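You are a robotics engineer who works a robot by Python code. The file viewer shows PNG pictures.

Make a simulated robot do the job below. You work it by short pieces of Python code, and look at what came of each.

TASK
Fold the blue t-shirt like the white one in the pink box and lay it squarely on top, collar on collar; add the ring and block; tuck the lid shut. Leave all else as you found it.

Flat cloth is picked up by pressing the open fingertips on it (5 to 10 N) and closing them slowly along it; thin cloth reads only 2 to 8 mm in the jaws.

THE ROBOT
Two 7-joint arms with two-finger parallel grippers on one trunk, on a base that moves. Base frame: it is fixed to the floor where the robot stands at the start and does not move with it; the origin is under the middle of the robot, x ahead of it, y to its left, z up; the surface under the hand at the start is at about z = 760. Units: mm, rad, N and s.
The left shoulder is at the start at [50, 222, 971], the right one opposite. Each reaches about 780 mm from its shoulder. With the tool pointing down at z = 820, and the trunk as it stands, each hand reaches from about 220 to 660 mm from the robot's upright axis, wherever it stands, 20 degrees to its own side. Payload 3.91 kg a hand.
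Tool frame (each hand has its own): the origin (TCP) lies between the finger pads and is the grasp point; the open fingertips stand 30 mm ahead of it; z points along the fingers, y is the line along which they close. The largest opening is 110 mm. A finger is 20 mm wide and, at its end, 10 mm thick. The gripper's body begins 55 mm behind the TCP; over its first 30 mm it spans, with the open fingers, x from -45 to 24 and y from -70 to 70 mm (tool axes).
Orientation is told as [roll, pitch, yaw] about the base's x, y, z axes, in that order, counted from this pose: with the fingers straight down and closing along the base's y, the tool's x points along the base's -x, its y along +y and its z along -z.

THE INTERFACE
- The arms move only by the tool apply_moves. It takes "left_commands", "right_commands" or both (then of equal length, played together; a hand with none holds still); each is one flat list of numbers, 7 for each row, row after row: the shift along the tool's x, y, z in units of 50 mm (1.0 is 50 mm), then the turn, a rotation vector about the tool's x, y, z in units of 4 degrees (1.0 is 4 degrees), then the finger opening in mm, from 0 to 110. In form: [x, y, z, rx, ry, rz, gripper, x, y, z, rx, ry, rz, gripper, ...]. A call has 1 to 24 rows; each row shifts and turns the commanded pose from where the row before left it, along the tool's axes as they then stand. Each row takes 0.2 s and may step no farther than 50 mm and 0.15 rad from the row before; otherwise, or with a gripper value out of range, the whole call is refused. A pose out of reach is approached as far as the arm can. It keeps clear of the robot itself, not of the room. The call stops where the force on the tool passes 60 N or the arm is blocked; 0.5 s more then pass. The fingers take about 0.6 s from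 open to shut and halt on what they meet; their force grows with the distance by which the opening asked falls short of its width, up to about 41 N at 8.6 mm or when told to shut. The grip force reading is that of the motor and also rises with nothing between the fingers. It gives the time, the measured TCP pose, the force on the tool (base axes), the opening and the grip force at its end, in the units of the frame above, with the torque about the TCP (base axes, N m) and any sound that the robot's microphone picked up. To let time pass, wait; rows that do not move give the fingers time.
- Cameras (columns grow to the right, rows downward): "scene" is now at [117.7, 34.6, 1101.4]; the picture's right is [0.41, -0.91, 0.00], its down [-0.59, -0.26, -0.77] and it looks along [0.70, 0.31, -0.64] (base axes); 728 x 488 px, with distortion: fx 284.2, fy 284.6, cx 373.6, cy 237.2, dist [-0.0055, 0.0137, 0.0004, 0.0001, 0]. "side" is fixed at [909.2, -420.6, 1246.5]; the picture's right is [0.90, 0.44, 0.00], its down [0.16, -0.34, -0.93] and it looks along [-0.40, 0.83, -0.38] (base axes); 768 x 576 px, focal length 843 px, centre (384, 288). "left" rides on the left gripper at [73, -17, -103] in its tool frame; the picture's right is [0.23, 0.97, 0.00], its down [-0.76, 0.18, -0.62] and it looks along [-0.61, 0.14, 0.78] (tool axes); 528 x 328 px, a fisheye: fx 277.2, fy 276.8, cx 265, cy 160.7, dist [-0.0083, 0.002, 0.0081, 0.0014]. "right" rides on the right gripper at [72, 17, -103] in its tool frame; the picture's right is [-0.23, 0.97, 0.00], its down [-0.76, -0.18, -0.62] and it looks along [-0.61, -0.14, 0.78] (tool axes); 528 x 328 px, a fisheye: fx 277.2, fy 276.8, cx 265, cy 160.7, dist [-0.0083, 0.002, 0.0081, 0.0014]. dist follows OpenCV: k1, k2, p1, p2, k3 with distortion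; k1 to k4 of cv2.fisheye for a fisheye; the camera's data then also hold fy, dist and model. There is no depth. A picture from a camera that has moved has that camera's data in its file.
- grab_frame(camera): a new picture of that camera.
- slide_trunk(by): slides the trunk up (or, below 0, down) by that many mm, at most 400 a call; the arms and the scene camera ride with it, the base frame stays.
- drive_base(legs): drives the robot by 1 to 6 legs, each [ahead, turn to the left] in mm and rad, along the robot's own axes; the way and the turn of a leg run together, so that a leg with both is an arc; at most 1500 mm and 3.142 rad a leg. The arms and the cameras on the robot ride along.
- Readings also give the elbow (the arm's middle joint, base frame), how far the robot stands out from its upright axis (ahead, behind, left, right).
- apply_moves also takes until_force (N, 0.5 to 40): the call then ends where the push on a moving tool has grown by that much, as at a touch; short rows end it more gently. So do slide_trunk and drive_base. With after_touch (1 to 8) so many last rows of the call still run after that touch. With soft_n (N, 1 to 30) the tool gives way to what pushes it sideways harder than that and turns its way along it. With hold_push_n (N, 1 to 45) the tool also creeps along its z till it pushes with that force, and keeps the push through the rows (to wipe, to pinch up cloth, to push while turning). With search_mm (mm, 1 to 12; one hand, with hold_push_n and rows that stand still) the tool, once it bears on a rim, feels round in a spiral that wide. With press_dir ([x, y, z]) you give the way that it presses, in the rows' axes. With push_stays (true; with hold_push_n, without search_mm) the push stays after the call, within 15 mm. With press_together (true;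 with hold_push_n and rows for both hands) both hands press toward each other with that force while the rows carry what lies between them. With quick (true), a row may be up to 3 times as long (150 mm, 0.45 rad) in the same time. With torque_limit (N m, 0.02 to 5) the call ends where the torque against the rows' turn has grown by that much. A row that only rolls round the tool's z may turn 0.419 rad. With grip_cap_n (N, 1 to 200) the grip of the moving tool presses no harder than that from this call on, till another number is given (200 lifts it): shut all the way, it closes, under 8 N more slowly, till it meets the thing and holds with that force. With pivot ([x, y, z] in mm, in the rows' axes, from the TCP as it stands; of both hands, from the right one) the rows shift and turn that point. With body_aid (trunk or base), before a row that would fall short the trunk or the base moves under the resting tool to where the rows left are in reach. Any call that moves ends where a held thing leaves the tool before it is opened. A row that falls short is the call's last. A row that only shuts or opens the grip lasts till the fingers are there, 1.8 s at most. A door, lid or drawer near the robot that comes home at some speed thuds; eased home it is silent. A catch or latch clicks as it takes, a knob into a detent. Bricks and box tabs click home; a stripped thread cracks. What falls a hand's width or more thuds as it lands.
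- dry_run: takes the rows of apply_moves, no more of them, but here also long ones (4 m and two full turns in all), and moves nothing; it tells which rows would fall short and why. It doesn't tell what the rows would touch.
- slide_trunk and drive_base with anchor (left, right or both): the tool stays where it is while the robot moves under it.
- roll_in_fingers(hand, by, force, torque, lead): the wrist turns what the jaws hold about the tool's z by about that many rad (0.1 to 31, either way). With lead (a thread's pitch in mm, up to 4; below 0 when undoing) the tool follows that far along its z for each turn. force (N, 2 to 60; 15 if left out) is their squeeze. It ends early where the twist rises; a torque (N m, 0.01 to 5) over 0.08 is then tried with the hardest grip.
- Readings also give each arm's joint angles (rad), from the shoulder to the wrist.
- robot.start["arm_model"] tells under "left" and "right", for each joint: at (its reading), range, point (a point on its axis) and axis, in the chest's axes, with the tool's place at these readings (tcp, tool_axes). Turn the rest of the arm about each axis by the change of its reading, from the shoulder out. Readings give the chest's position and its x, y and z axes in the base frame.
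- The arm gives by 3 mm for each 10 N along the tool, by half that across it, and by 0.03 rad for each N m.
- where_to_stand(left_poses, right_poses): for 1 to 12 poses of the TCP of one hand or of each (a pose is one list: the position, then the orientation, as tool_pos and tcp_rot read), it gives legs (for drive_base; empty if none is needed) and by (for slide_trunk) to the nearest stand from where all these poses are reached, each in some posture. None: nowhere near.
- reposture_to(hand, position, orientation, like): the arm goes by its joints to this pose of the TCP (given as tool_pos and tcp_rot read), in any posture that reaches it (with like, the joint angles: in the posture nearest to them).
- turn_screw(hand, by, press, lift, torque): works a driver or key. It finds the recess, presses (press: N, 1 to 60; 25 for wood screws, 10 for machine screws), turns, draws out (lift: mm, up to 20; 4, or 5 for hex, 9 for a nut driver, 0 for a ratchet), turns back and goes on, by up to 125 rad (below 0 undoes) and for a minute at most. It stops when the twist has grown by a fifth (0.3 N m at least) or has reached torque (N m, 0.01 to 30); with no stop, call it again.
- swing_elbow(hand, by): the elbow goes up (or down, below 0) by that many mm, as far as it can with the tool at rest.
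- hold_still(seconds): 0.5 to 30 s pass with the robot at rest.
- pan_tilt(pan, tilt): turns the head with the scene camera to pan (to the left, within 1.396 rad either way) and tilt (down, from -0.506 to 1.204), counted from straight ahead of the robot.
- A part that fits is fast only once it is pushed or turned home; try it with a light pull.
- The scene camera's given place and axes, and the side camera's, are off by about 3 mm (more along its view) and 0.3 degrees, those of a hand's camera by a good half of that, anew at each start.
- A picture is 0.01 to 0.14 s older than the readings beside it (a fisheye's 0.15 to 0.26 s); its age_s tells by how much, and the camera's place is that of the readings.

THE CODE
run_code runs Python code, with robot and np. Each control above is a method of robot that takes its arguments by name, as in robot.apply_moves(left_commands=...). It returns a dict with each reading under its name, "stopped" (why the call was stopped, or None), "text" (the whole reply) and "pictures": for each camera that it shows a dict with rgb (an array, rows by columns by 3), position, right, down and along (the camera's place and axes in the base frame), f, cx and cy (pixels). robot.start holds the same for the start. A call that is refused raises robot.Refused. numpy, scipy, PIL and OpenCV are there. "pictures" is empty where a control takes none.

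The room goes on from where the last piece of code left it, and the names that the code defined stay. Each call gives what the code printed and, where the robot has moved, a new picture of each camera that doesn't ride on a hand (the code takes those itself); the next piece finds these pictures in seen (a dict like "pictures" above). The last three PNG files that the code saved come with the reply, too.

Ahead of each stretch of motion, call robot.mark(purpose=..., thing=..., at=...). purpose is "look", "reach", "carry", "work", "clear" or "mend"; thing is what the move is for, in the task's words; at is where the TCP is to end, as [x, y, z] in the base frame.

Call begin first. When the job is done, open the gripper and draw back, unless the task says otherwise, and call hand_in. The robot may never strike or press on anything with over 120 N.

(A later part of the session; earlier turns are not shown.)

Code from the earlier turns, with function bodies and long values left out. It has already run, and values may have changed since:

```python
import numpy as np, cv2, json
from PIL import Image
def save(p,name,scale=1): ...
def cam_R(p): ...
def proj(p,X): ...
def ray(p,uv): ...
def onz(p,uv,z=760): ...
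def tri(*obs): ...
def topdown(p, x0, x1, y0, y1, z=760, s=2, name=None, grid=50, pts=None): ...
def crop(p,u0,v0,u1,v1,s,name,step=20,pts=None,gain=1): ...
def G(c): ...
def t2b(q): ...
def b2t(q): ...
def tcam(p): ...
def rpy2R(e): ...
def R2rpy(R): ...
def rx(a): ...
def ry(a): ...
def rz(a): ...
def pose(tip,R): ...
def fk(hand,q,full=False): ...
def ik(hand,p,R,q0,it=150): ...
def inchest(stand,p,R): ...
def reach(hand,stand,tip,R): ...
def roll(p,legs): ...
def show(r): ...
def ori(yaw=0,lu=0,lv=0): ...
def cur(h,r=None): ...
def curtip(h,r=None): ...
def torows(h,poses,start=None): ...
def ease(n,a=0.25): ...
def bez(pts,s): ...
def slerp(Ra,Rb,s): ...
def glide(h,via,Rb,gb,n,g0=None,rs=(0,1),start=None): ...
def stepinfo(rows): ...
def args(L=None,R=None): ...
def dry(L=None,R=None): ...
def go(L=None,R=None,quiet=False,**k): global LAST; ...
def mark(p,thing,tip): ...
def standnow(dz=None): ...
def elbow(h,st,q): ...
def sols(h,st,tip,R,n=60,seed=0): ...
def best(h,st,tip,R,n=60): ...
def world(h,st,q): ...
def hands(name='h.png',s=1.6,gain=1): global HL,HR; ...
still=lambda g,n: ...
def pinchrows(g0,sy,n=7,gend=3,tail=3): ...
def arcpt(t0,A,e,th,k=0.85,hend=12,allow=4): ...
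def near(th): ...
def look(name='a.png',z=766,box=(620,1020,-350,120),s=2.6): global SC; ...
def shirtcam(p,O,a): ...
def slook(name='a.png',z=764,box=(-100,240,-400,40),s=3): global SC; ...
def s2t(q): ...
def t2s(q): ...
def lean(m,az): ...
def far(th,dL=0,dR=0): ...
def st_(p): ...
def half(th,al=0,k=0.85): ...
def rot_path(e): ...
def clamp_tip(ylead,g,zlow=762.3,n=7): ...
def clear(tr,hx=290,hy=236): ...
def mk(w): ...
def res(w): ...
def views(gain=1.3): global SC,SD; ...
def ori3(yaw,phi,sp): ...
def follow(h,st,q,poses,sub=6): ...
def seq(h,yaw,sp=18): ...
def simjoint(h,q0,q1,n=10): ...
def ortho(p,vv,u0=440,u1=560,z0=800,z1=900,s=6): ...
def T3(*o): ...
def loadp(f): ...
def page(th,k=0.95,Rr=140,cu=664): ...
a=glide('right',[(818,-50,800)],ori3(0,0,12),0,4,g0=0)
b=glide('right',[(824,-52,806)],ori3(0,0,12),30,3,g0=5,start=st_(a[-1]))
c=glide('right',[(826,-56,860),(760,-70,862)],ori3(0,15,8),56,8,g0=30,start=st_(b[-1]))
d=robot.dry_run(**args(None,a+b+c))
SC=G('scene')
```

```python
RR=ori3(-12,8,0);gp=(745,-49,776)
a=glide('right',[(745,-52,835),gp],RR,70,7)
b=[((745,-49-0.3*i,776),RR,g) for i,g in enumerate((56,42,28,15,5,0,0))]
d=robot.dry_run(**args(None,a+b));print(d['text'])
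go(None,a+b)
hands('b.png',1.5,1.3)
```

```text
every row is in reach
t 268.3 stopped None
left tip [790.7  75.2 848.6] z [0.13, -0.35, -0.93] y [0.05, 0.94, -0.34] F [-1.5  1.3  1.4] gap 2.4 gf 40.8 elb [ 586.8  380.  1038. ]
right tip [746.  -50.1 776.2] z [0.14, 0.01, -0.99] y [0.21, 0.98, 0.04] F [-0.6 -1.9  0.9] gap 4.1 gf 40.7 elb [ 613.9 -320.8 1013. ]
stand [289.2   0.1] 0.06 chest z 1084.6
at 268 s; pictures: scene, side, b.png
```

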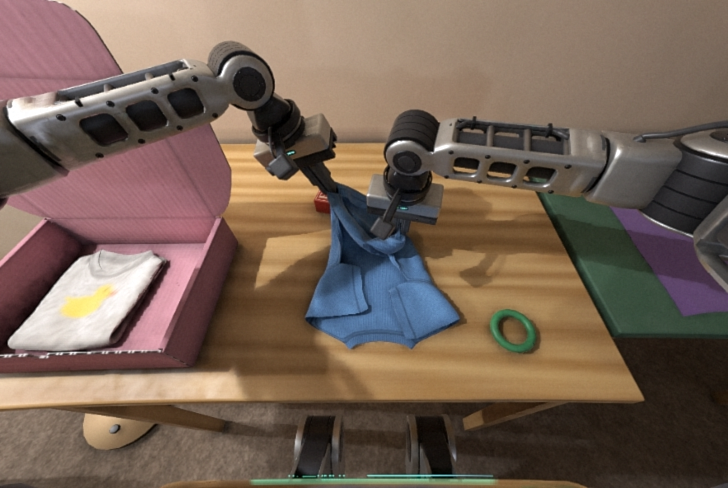

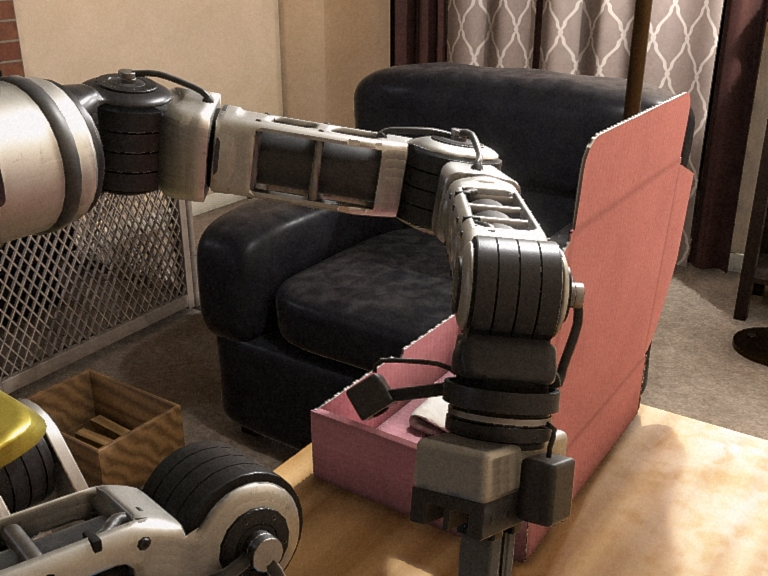

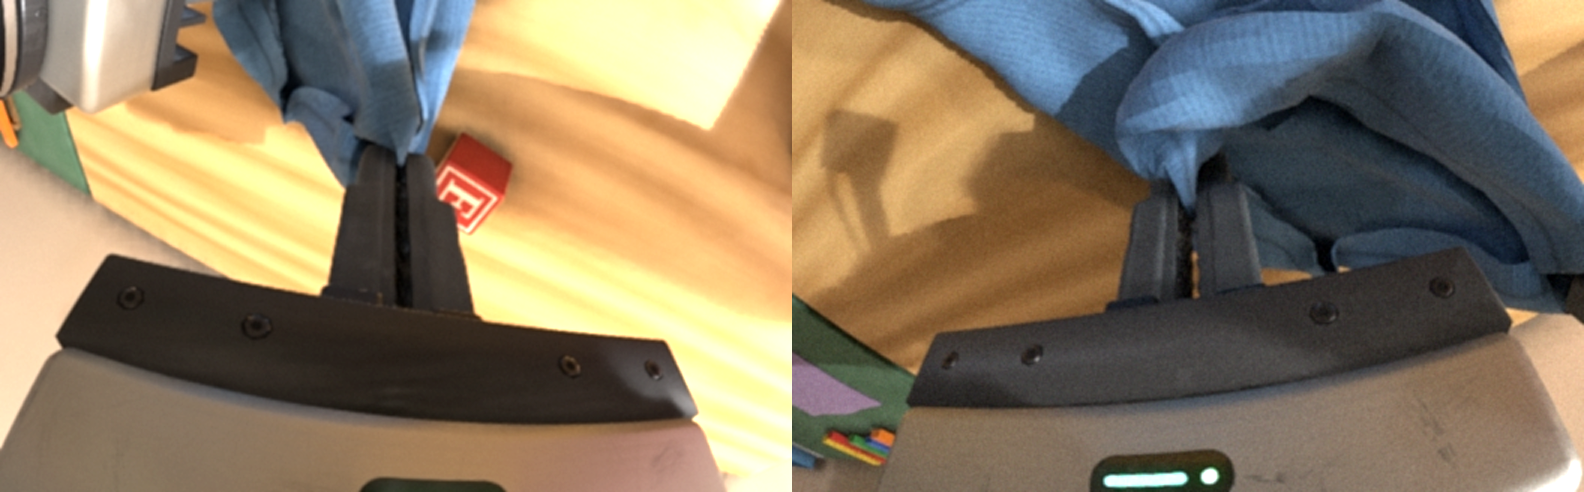

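```python
Rp=glide('right',[(765,-85,830),(805,-135,828)],ori3(0,0,12),0,10,g0=0)
Lp=glide('left',[(845,72,832)],ori3(0,6,-15),0,10,g0=0)
d=robot.dry_run(**args(Lp,Rp));print(d['text'])
if 'every row' in d['text']: go(Lp,Rp)
hands('b.png',1.5,1.3);SC=G('scene');crop(SC,290,160,480,360,5,'a.png',gain=1.5,step=10)
```

```text
every row is in reach
t 270.7 stopped None
left tip [844.3  71.4 833. ] z [0.1, -0.26, -0.96] y [0.03, 0.96, -0.26] F [-1.9 -1.4  1.8] gap 2.4 gf 40.8 elb [ 613.8  328.5 1039. ]
right tip [ 805.3 -134.8  828.4] z [-0.0, 0.2, -0.98] y [-0.0, 0.98, 0.2] F [-0.6  0.4  0.5] gap 4.1 gf 41.3 elb [ 593.8 -375.4 1031. ]
stand [289.2   0.1] 0.06 chest z 1084.6
at 271 s; pictures: scene, side, b.png, a.png
```

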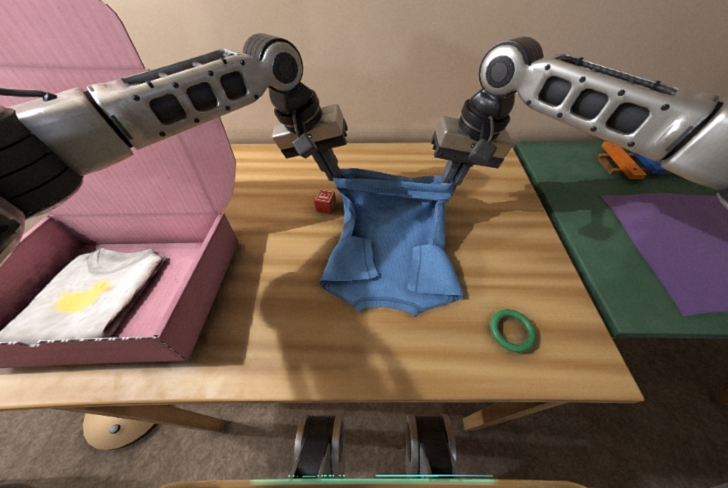

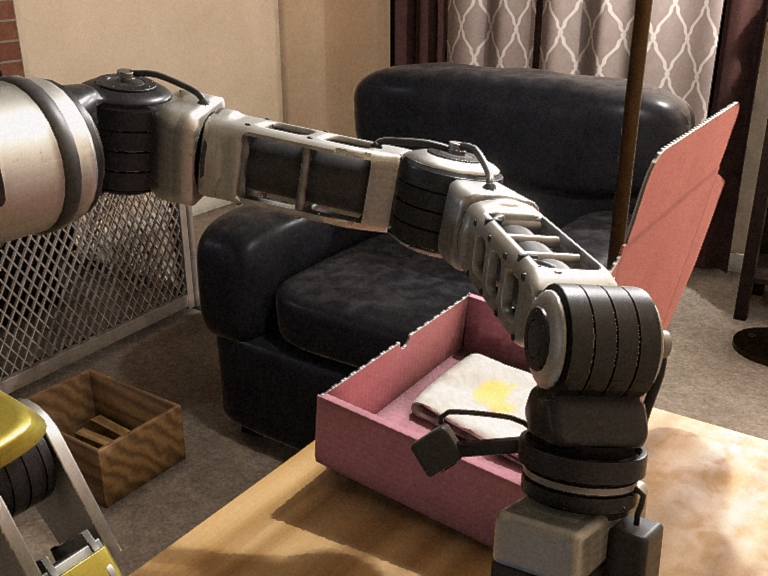

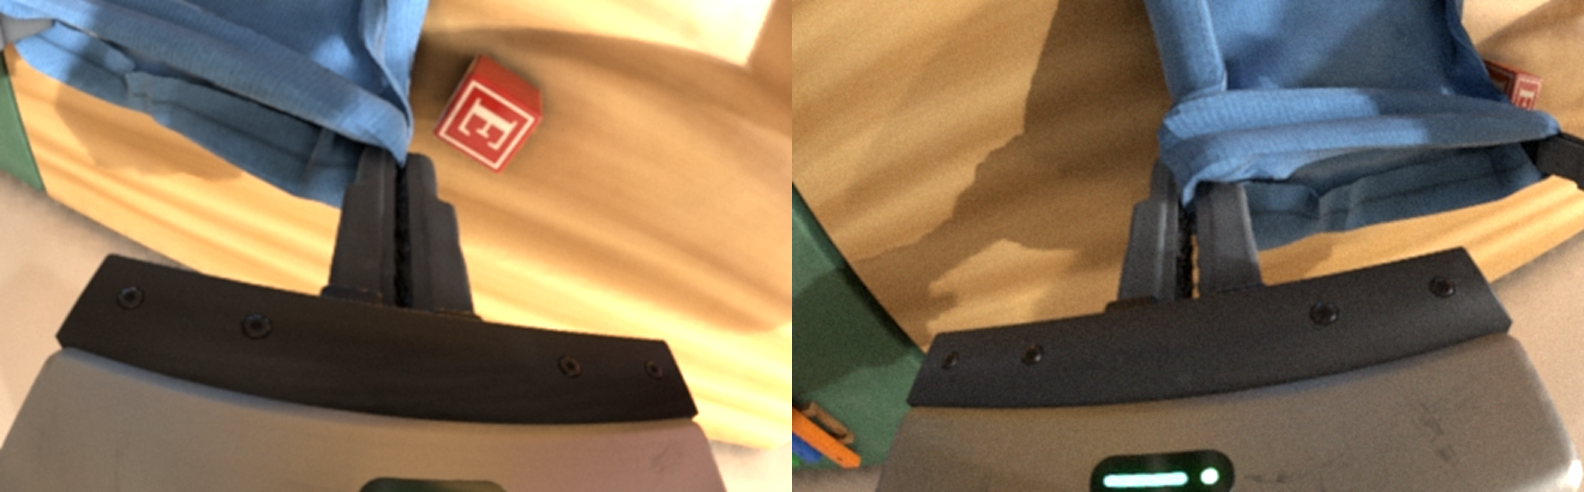

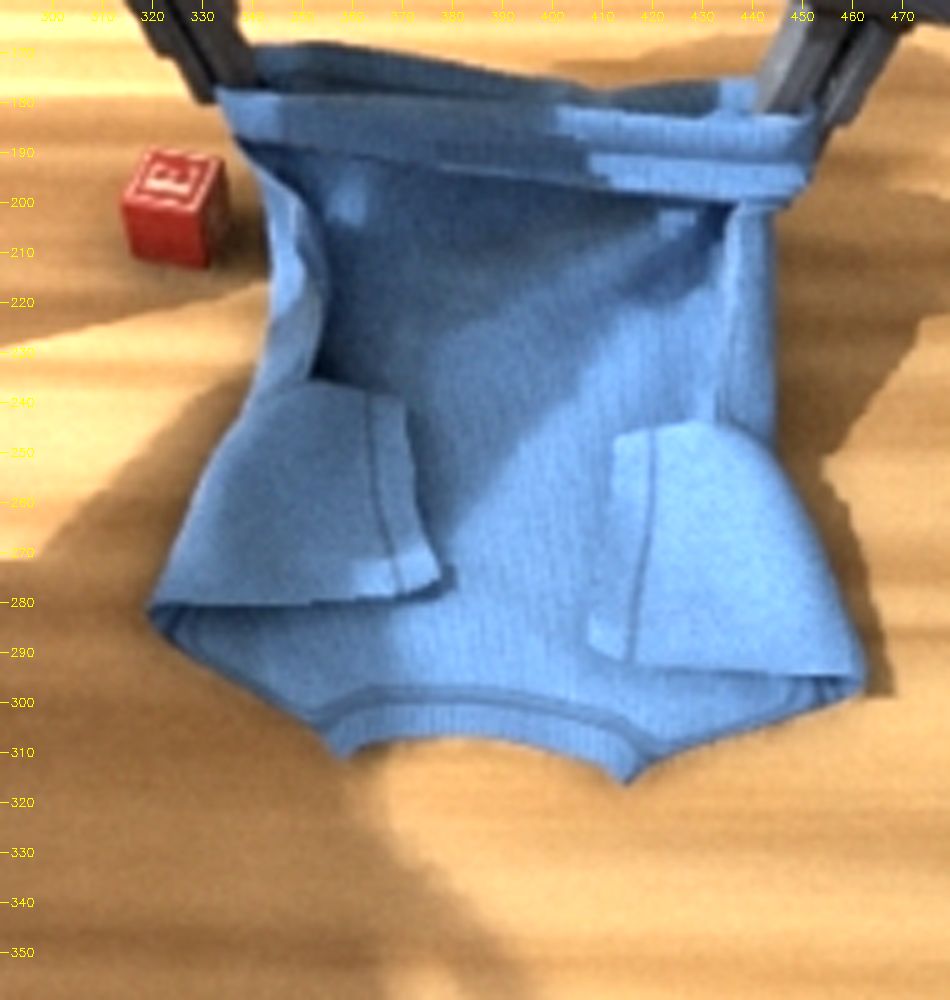

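```python
mark('mend','blue t-shirt',(815,-110,800))
Lp=glide('left',[(835,-5,803)],ori3(0,14,-6),0,14,g0=0)
Rp=glide('right',[(780,-218,800)],ori3(-8,0,8),0,14,g0=0)
d=robot.dry_run(**args(Lp,Rp));print(d['text'])
if 'every row' in d['text']: go(Lp,Rp)
hands('b.png',1.5,1.3);SC=G('scene');crop(SC,300,160,520,360,5,'a.png',gain=1.5,step=10)
```

```text
every row is in reach
t 274.2 stopped None
left tip [835.5  -4.7 801.7] z [0.24, -0.1, -0.97] y [0.02, 0.99, -0.1] F [-1.5 -2.5  1.2] gap 2.4 gf 41.2 elb [ 631.7  263.4 1037. ]
right tip [ 780.5 -217.9  799.4] z [0.0, 0.14, -0.99] y [0.14, 0.98, 0.14] F [-1.7  3.   0.5] gap 4.1 gf 41.7 elb [ 553.2 -428.1 1029. ]
stand [289.3   0.1] 0.06 chest z 1083.4
at 274 s; pictures: scene, side, b.png, a.png
```

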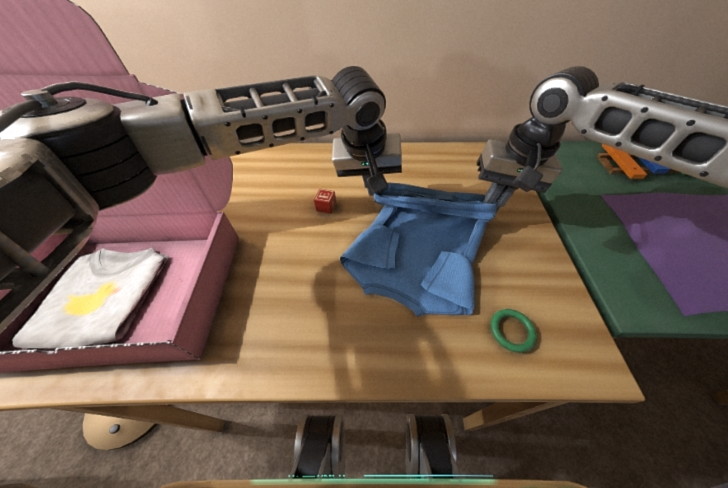

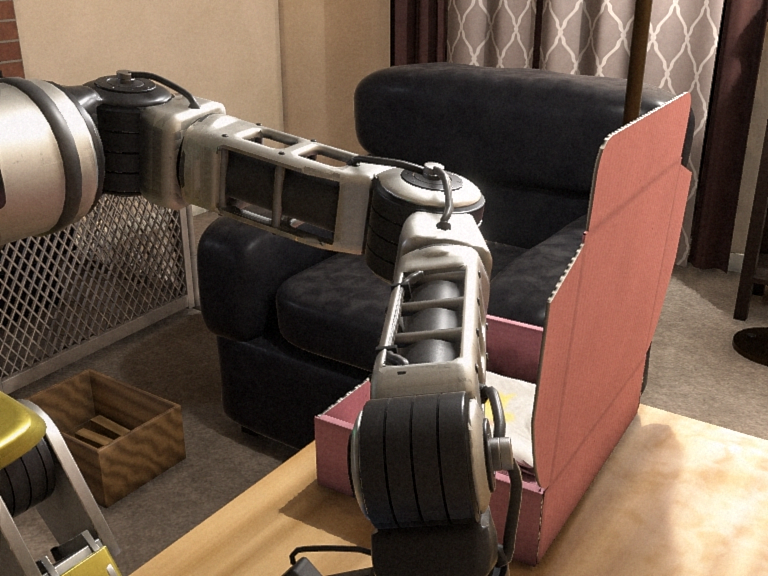

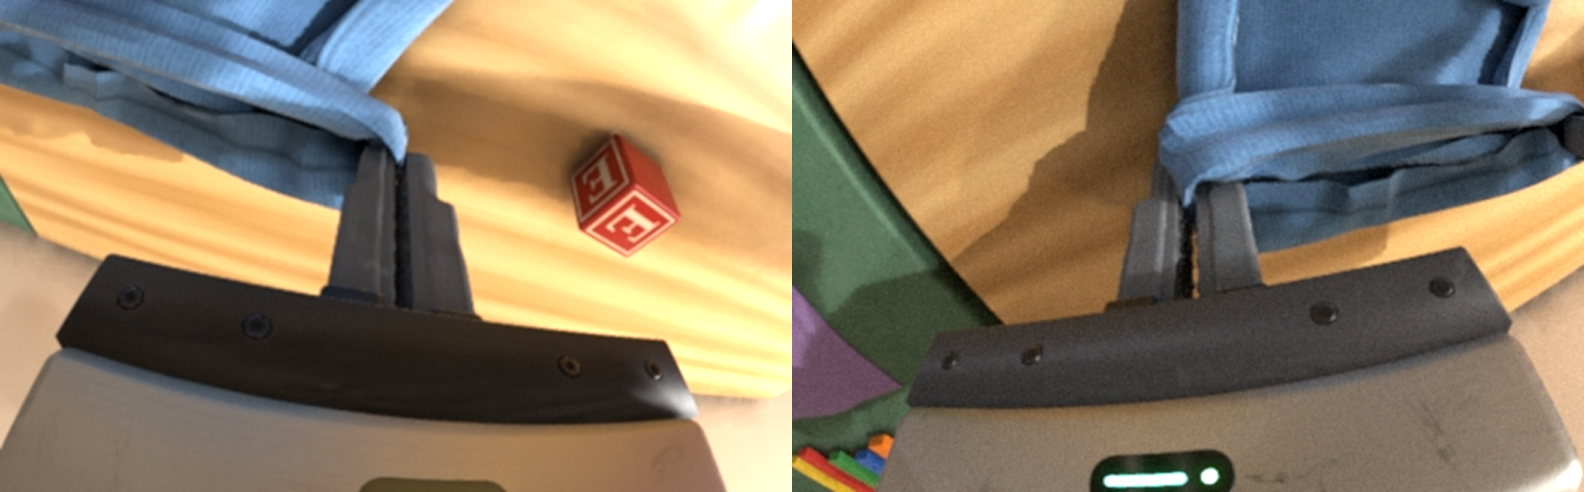

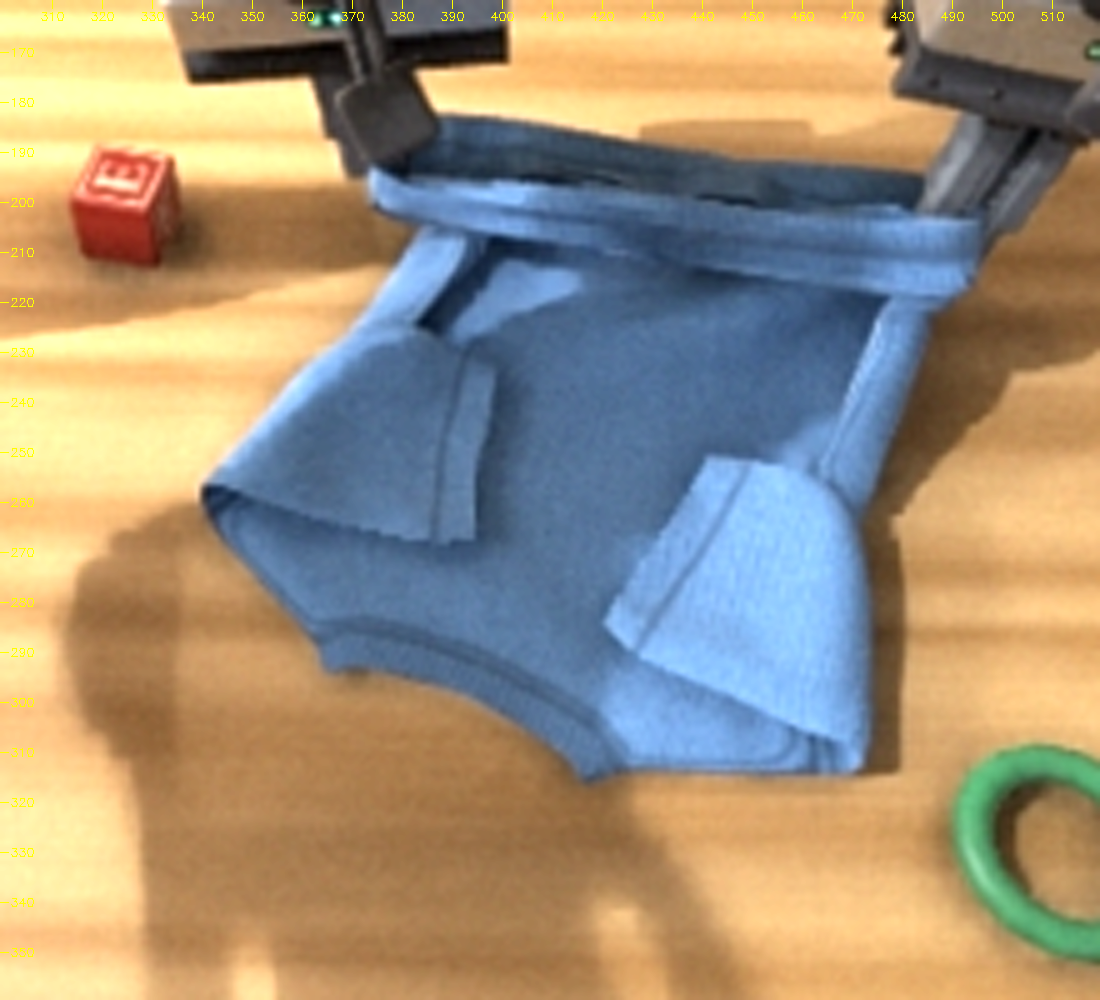

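```python
print(np.round(onz(tcam(SC),[(365,293),(417,315),(341,257),(472,313),(394,267),(422,285),(385,225),(463,254)],765)))
mark('mend','blue t-shirt',(650,-55,800))
a=glide('left',[(843,-5,790)],ori3(0,10,-6),0,3,g0=0)
b=glide('left',[(849,-3,794)],ori3(0,12,-6),30,3,g0=5,start=st_(a[-1]))
c=glide('left',[(846,0,870),(700,-30,880),(655,-48,812)],ori3(-22,0,0),50,15,g0=30,start=st_(b[-1]))
d=robot.dry_run(**args(a+b+c,None));print(d['text'])
if 'every row' in d['text']: go(a+b+c,None)
hands('b.png',1.5,1.3);SC=G('scene');crop(SC,300,160,520,360,5,'a.png',gain=1.5,step=10)
```

```text
[[ 630.   11.  765.]
 [ 591.  -73.  765.]
 [ 703.   56.  765.]
 [ 594. -161.  765.]
 [ 681.  -40.  765.]
 [ 645.  -87.  765.]
 [ 780.  -27.  765.]
 [ 709. -170.  765.]]
every row is in reach
t 278.8 stopped None
left tip [655.  -47.7 812.1] z [0.0, 0.0, -1.0] y [0.38, 0.93, 0.0] F [-0.6  0.3  1.8] gap 48.3 gf 0.0 elb [ 635.3  239.7 1042. ]
right tip [ 780.5 -218.   799.6] z [0.0, 0.14, -0.99] y [0.14, 0.98, 0.14] F [-1.9  0.4  2.2] gap 3.9 gf 41.1 elb [ 553.2 -428.1 1029. ]
stand [289.3   0.1] 0.06 chest z 1084.3
at 279 s; pictures: scene, side, b.png, a.png
```

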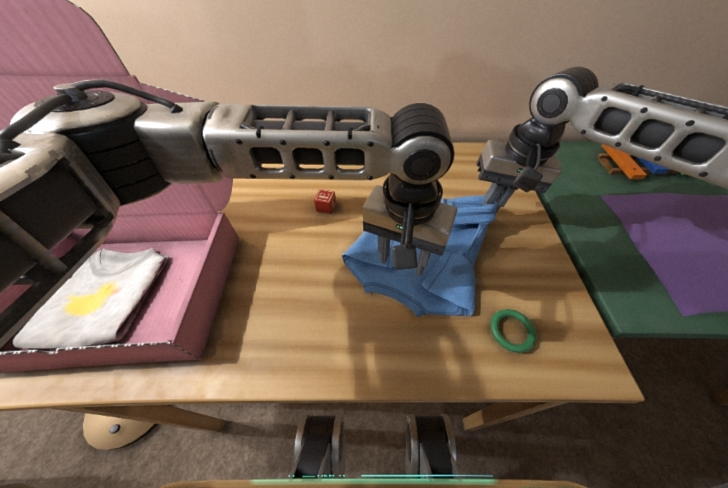

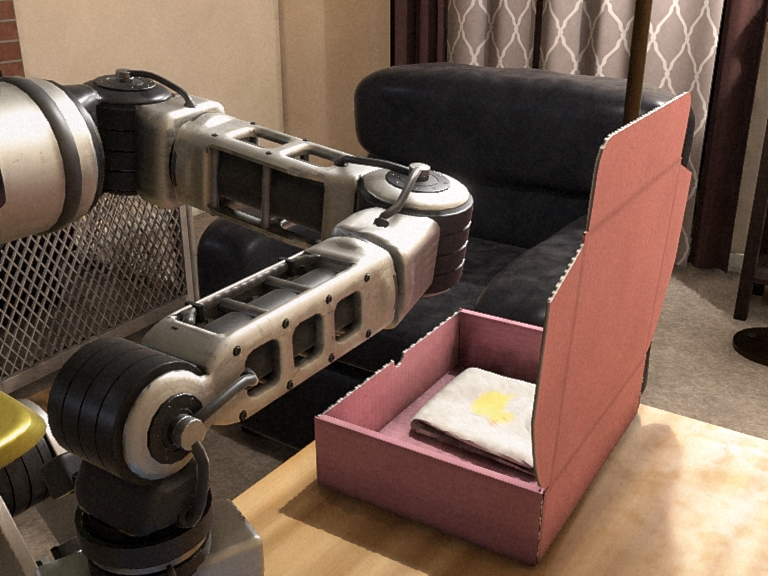

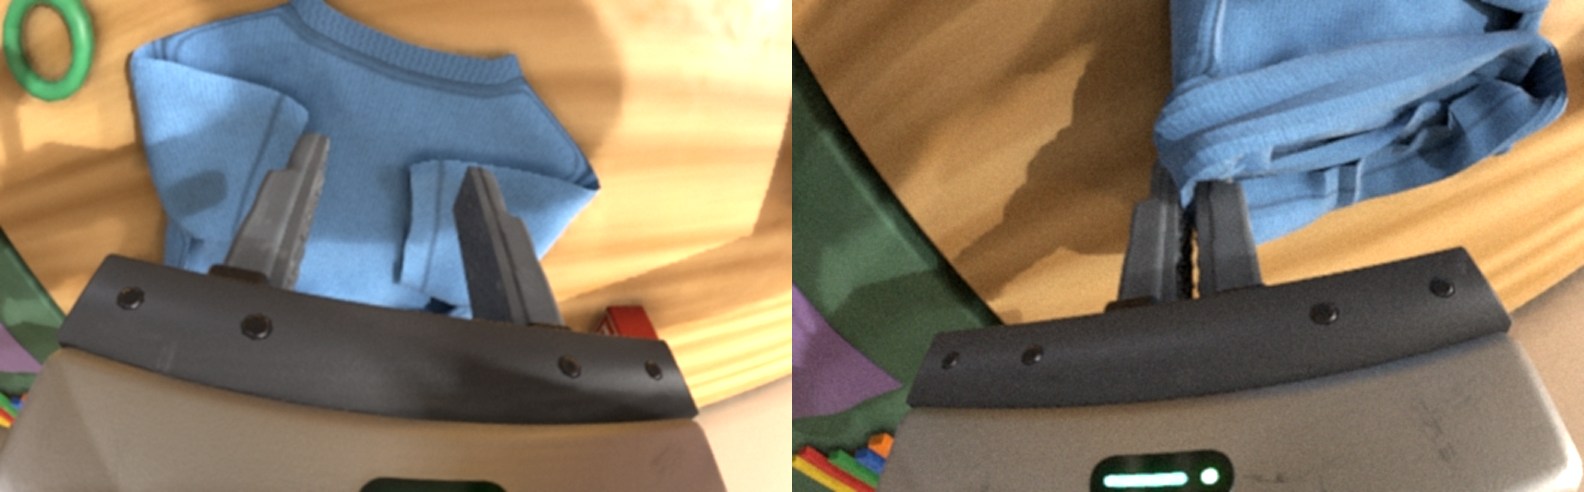

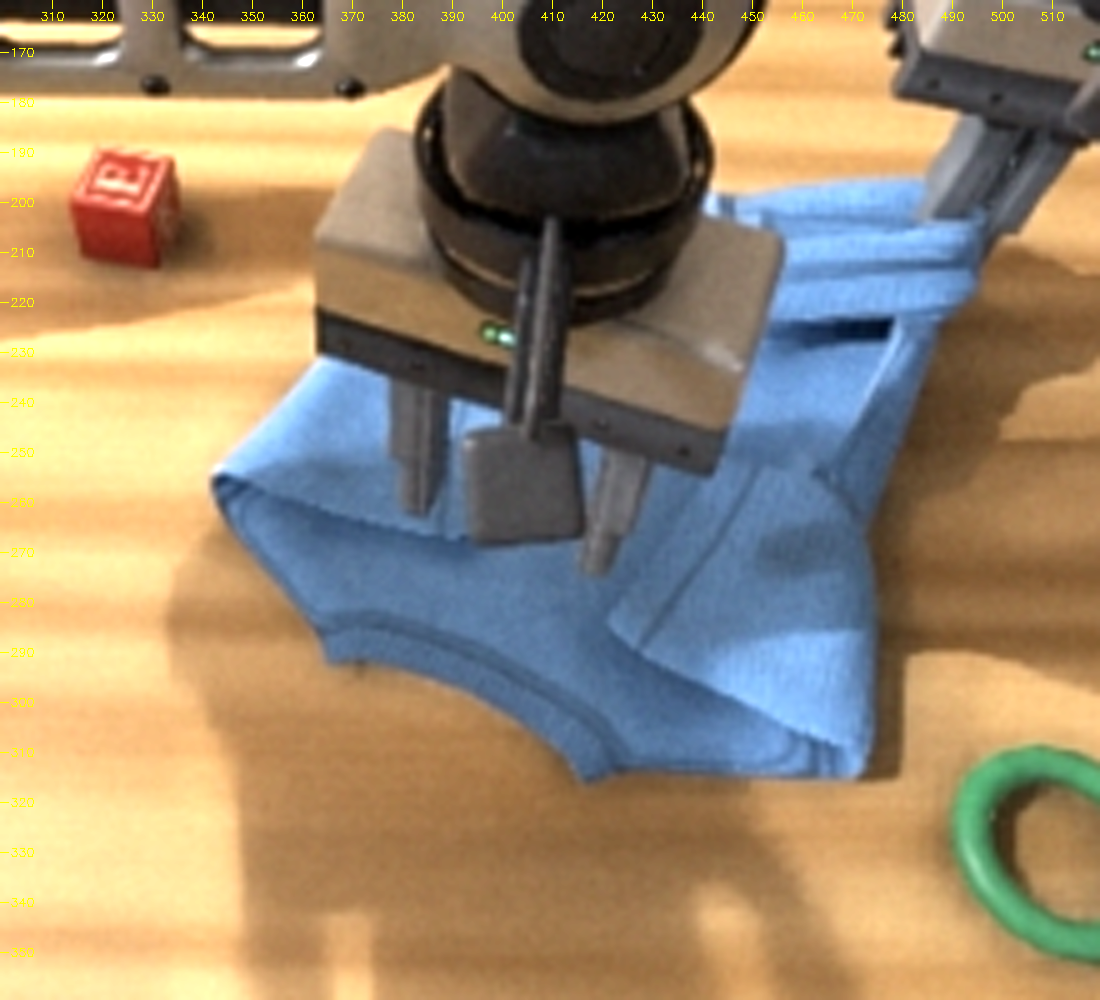

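```python
mark('mend','blue t-shirt',(520,-6,765))
RP=ori3(-25,0,0)
go(glide('left',[(642,-45,785),(642,-45,765.5)],RP,44,5),None,quiet=True)
LAST=robot.apply_moves(left_commands=still(44,4),hold_push_n=4);show(LAST)
tL=curtip('left')
Lp=glide('left',[(570,-14,tL[2]-0.8),(522,-6,tL[2]-0.8)],ori3(-12,0,0),44,14,g0=44,rs=(0.3,1))
Rp=glide('right',[(775,-205,822),(745,-166,815)],ori3(-10,-25,8),0,14,g0=0)
Rp=[( (curtip('right')*(1-e)+p[0]*e) if False else p[0],p[1],p[2]) for p,e in zip(Rp,ease(14))]
d=robot.dry_run(**args(Lp,Rp));print(d['text'])
print([round(float(np.linalg.norm(l[0]-r[0]))) for l,r in zip(Lp,Rp)])
```

```text
t 281.5 stopped None
left tip [641.3 -44.4 763.7] z [-0.0, 0.0, -1.0] y [0.42, 0.91, 0.0] F [-0.1  1.   1.7] gap 43.4 gf 0.1 elb [ 631.   241.1 1020. ]
right tip [ 780.5 -218.   799.6] z [0.0, 0.14, -0.99] y [0.14, 0.98, 0.14] F [-1.3  0.6  1.5] gap 3.9 gf 41.2 elb [ 553.2 -428.1 1030. ]
stand [289.2   0.1] 0.06 chest z 1085.2
every row is in reach
[227, 230, 235, 241, 246, 251, 256, 261, 265, 270, 274, 277, 279, 279]
at 282 s; pictures: scene, side
```

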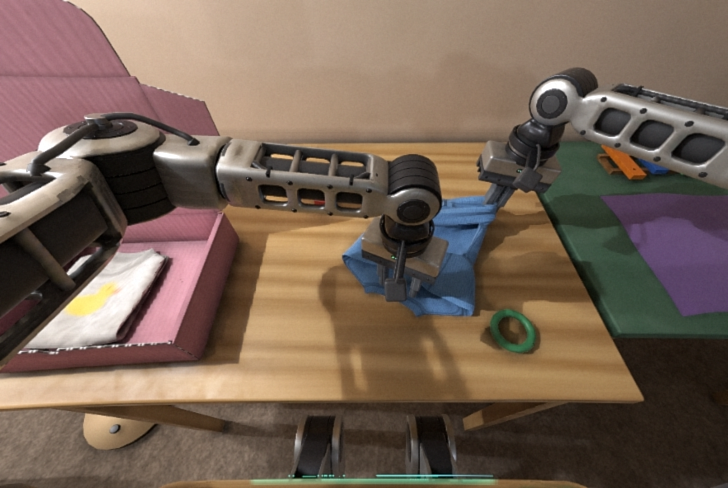

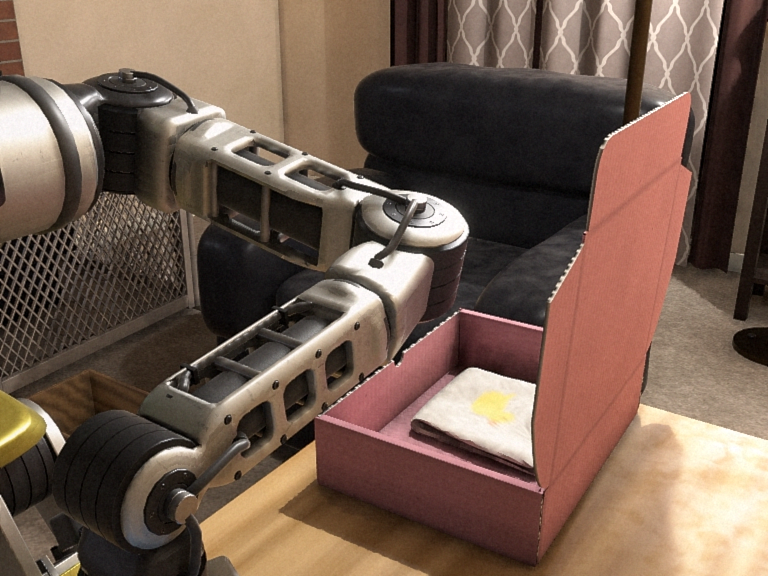

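```python
p0=((tL[0],tL[1],761.3),RP,44)
Lp=[p0,p0]+glide('left',[(570,-14,761.3),(522,-6,761.3)],ori3(-12,0,0),44,14,g0=44,rs=(0.3,1),start=st_(p0))
r0=(curtip('right'),cur('right')[1],0)
go(Lp,[r0,r0]+Rp)
hands('b.png',1.5,1.3);SC=G('scene');crop(SC,280,180,520,420,4.5,'a.png',gain=1.5,step=20)
```

```text
t 285.6 stopped None
left tip [523.7  -6.4 762.3] z [0.0, -0.0, -1.0] y [0.21, 0.98, 0.0] F [ 1.5 -1.1  5.1] gap 43.2 gf 0.1 elb [622.5 264.1 998. ]
right tip [ 744.7 -166.4  814.8] z [-0.42, 0.13, -0.9] y [0.21, 0.98, 0.04] F [-1.5 -1.1 -0.7] gap 3.9 gf 41.0 elb [ 600.6 -360.2 1025. ]
stand [289.3   0.1] 0.06 chest z 1085.1
at 286 s; pictures: scene, side, b.png, a.png
```

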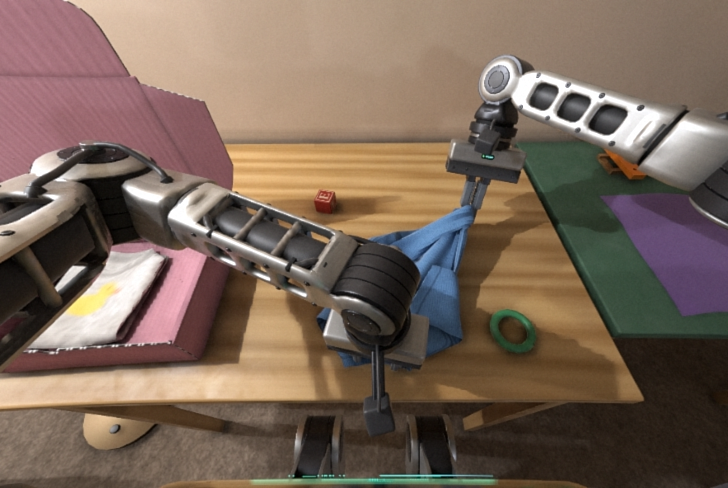

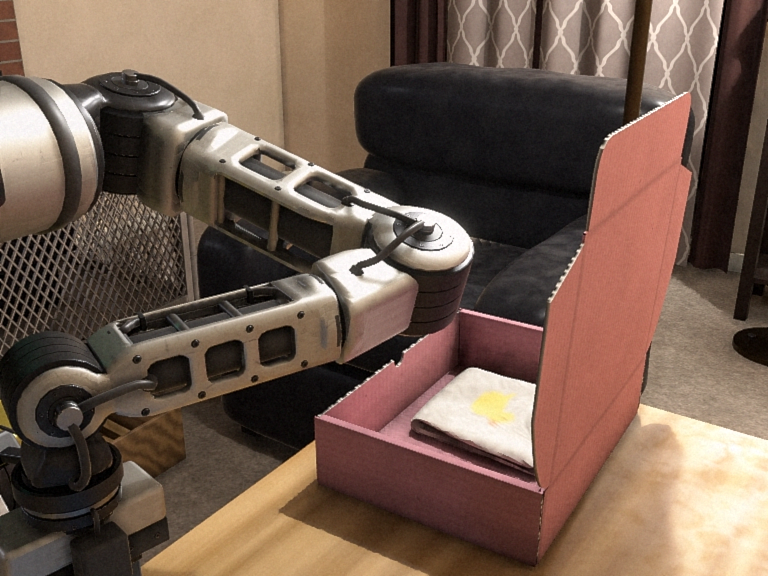

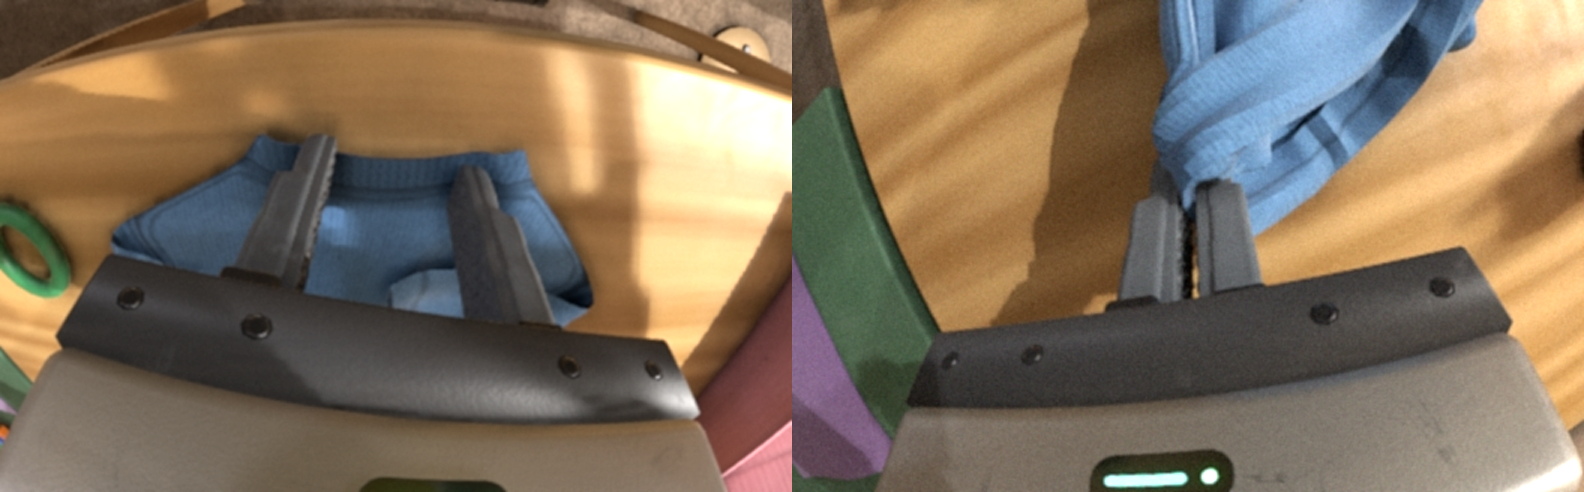

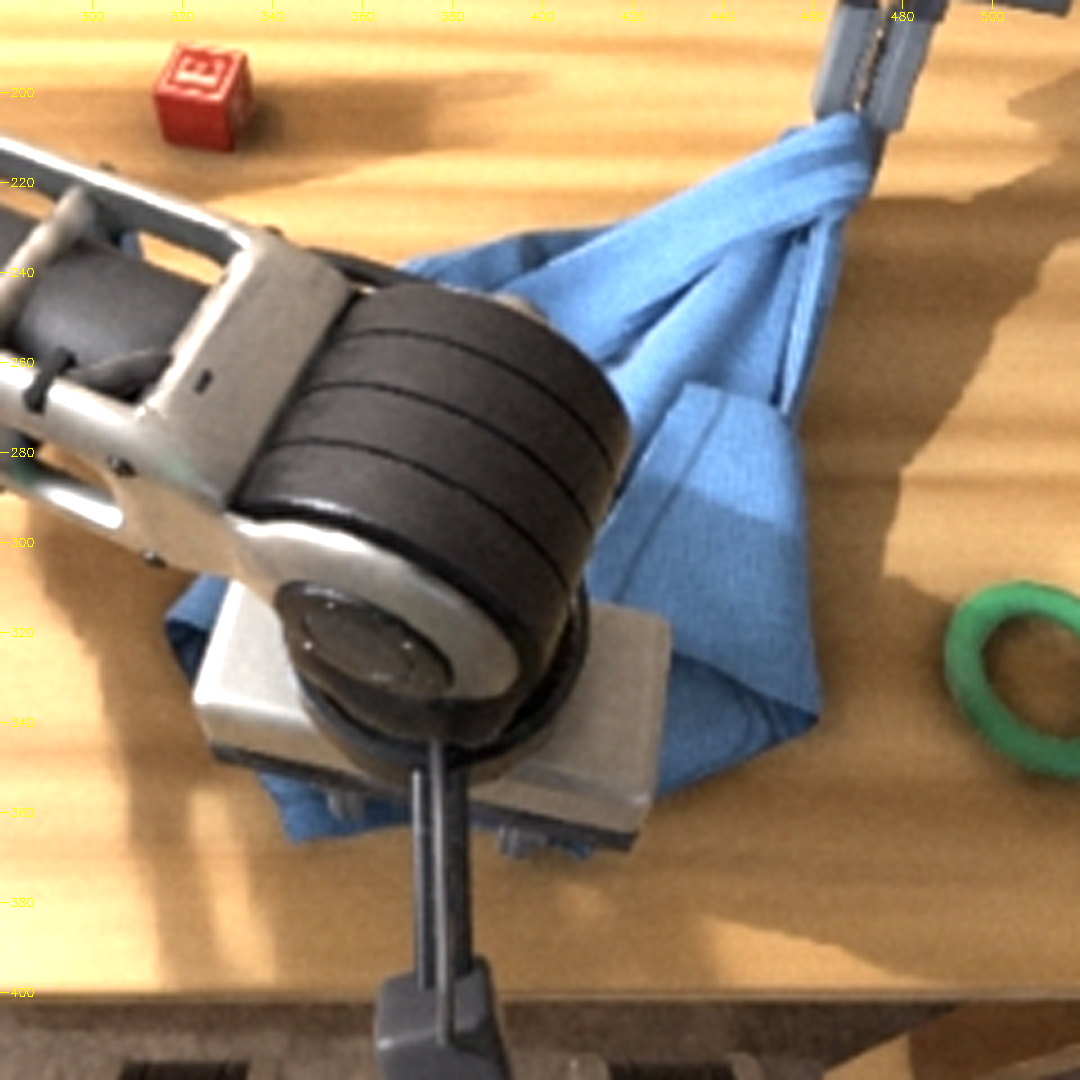

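```python
mark('mend','blue t-shirt',(760,-90,870))
a=glide('right',[(752,-165,785)],ori3(-10,-20,6),0,4,g0=0)
b=glide('right',[(762,-167,780)],ori3(-10,-15,6),14,3,g0=7,start=st_(a[-1]))
c=glide('right',[(820,-172,775),(830,-160,850),(775,-95,880)],ori3(-10,0,4),50,13,g0=14,start=st_(b[-1]))
d=robot.dry_run(**args(None,a+b+c));print(d['text'])
if 'every row' in d['text']: go(None,a+b+c)
hands('b.png',1.5,1.3);SC=G('scene');crop(SC,280,180,520,420,4.5,'a.png',gain=1.5,step=20)
Image.fromarray(np.clip(cv2.resize(HR['rgb'],None,fx=2.6,fy=2.6,interpolation=cv2.INTER_CUBIC)*1.4,0,255).astype(np.uint8)).save('c.png')
```

```text
every row is in reach
t 289.9 stopped None
left tip [522.9  -6.1 762.2] z [0.0, -0.0, -1.0] y [0.21, 0.98, 0.0] F [0.4 0.3 4.9] gap 43.4 gf 0.1 elb [622.5 264.1 997. ]
right tip [775.3 -95.6 880.3] z [-0.0, 0.07, -1.0] y [0.17, 0.98, 0.07] F [-1.6  0.3  0.9] gap 49.6 gf 0.0 elb [ 612.8 -347.3 1066. ]
stand [289.2   0.1] 0.06 chest z 1082.9
at 290 s; pictures: scene, side, b.png, a.png, c.png
```

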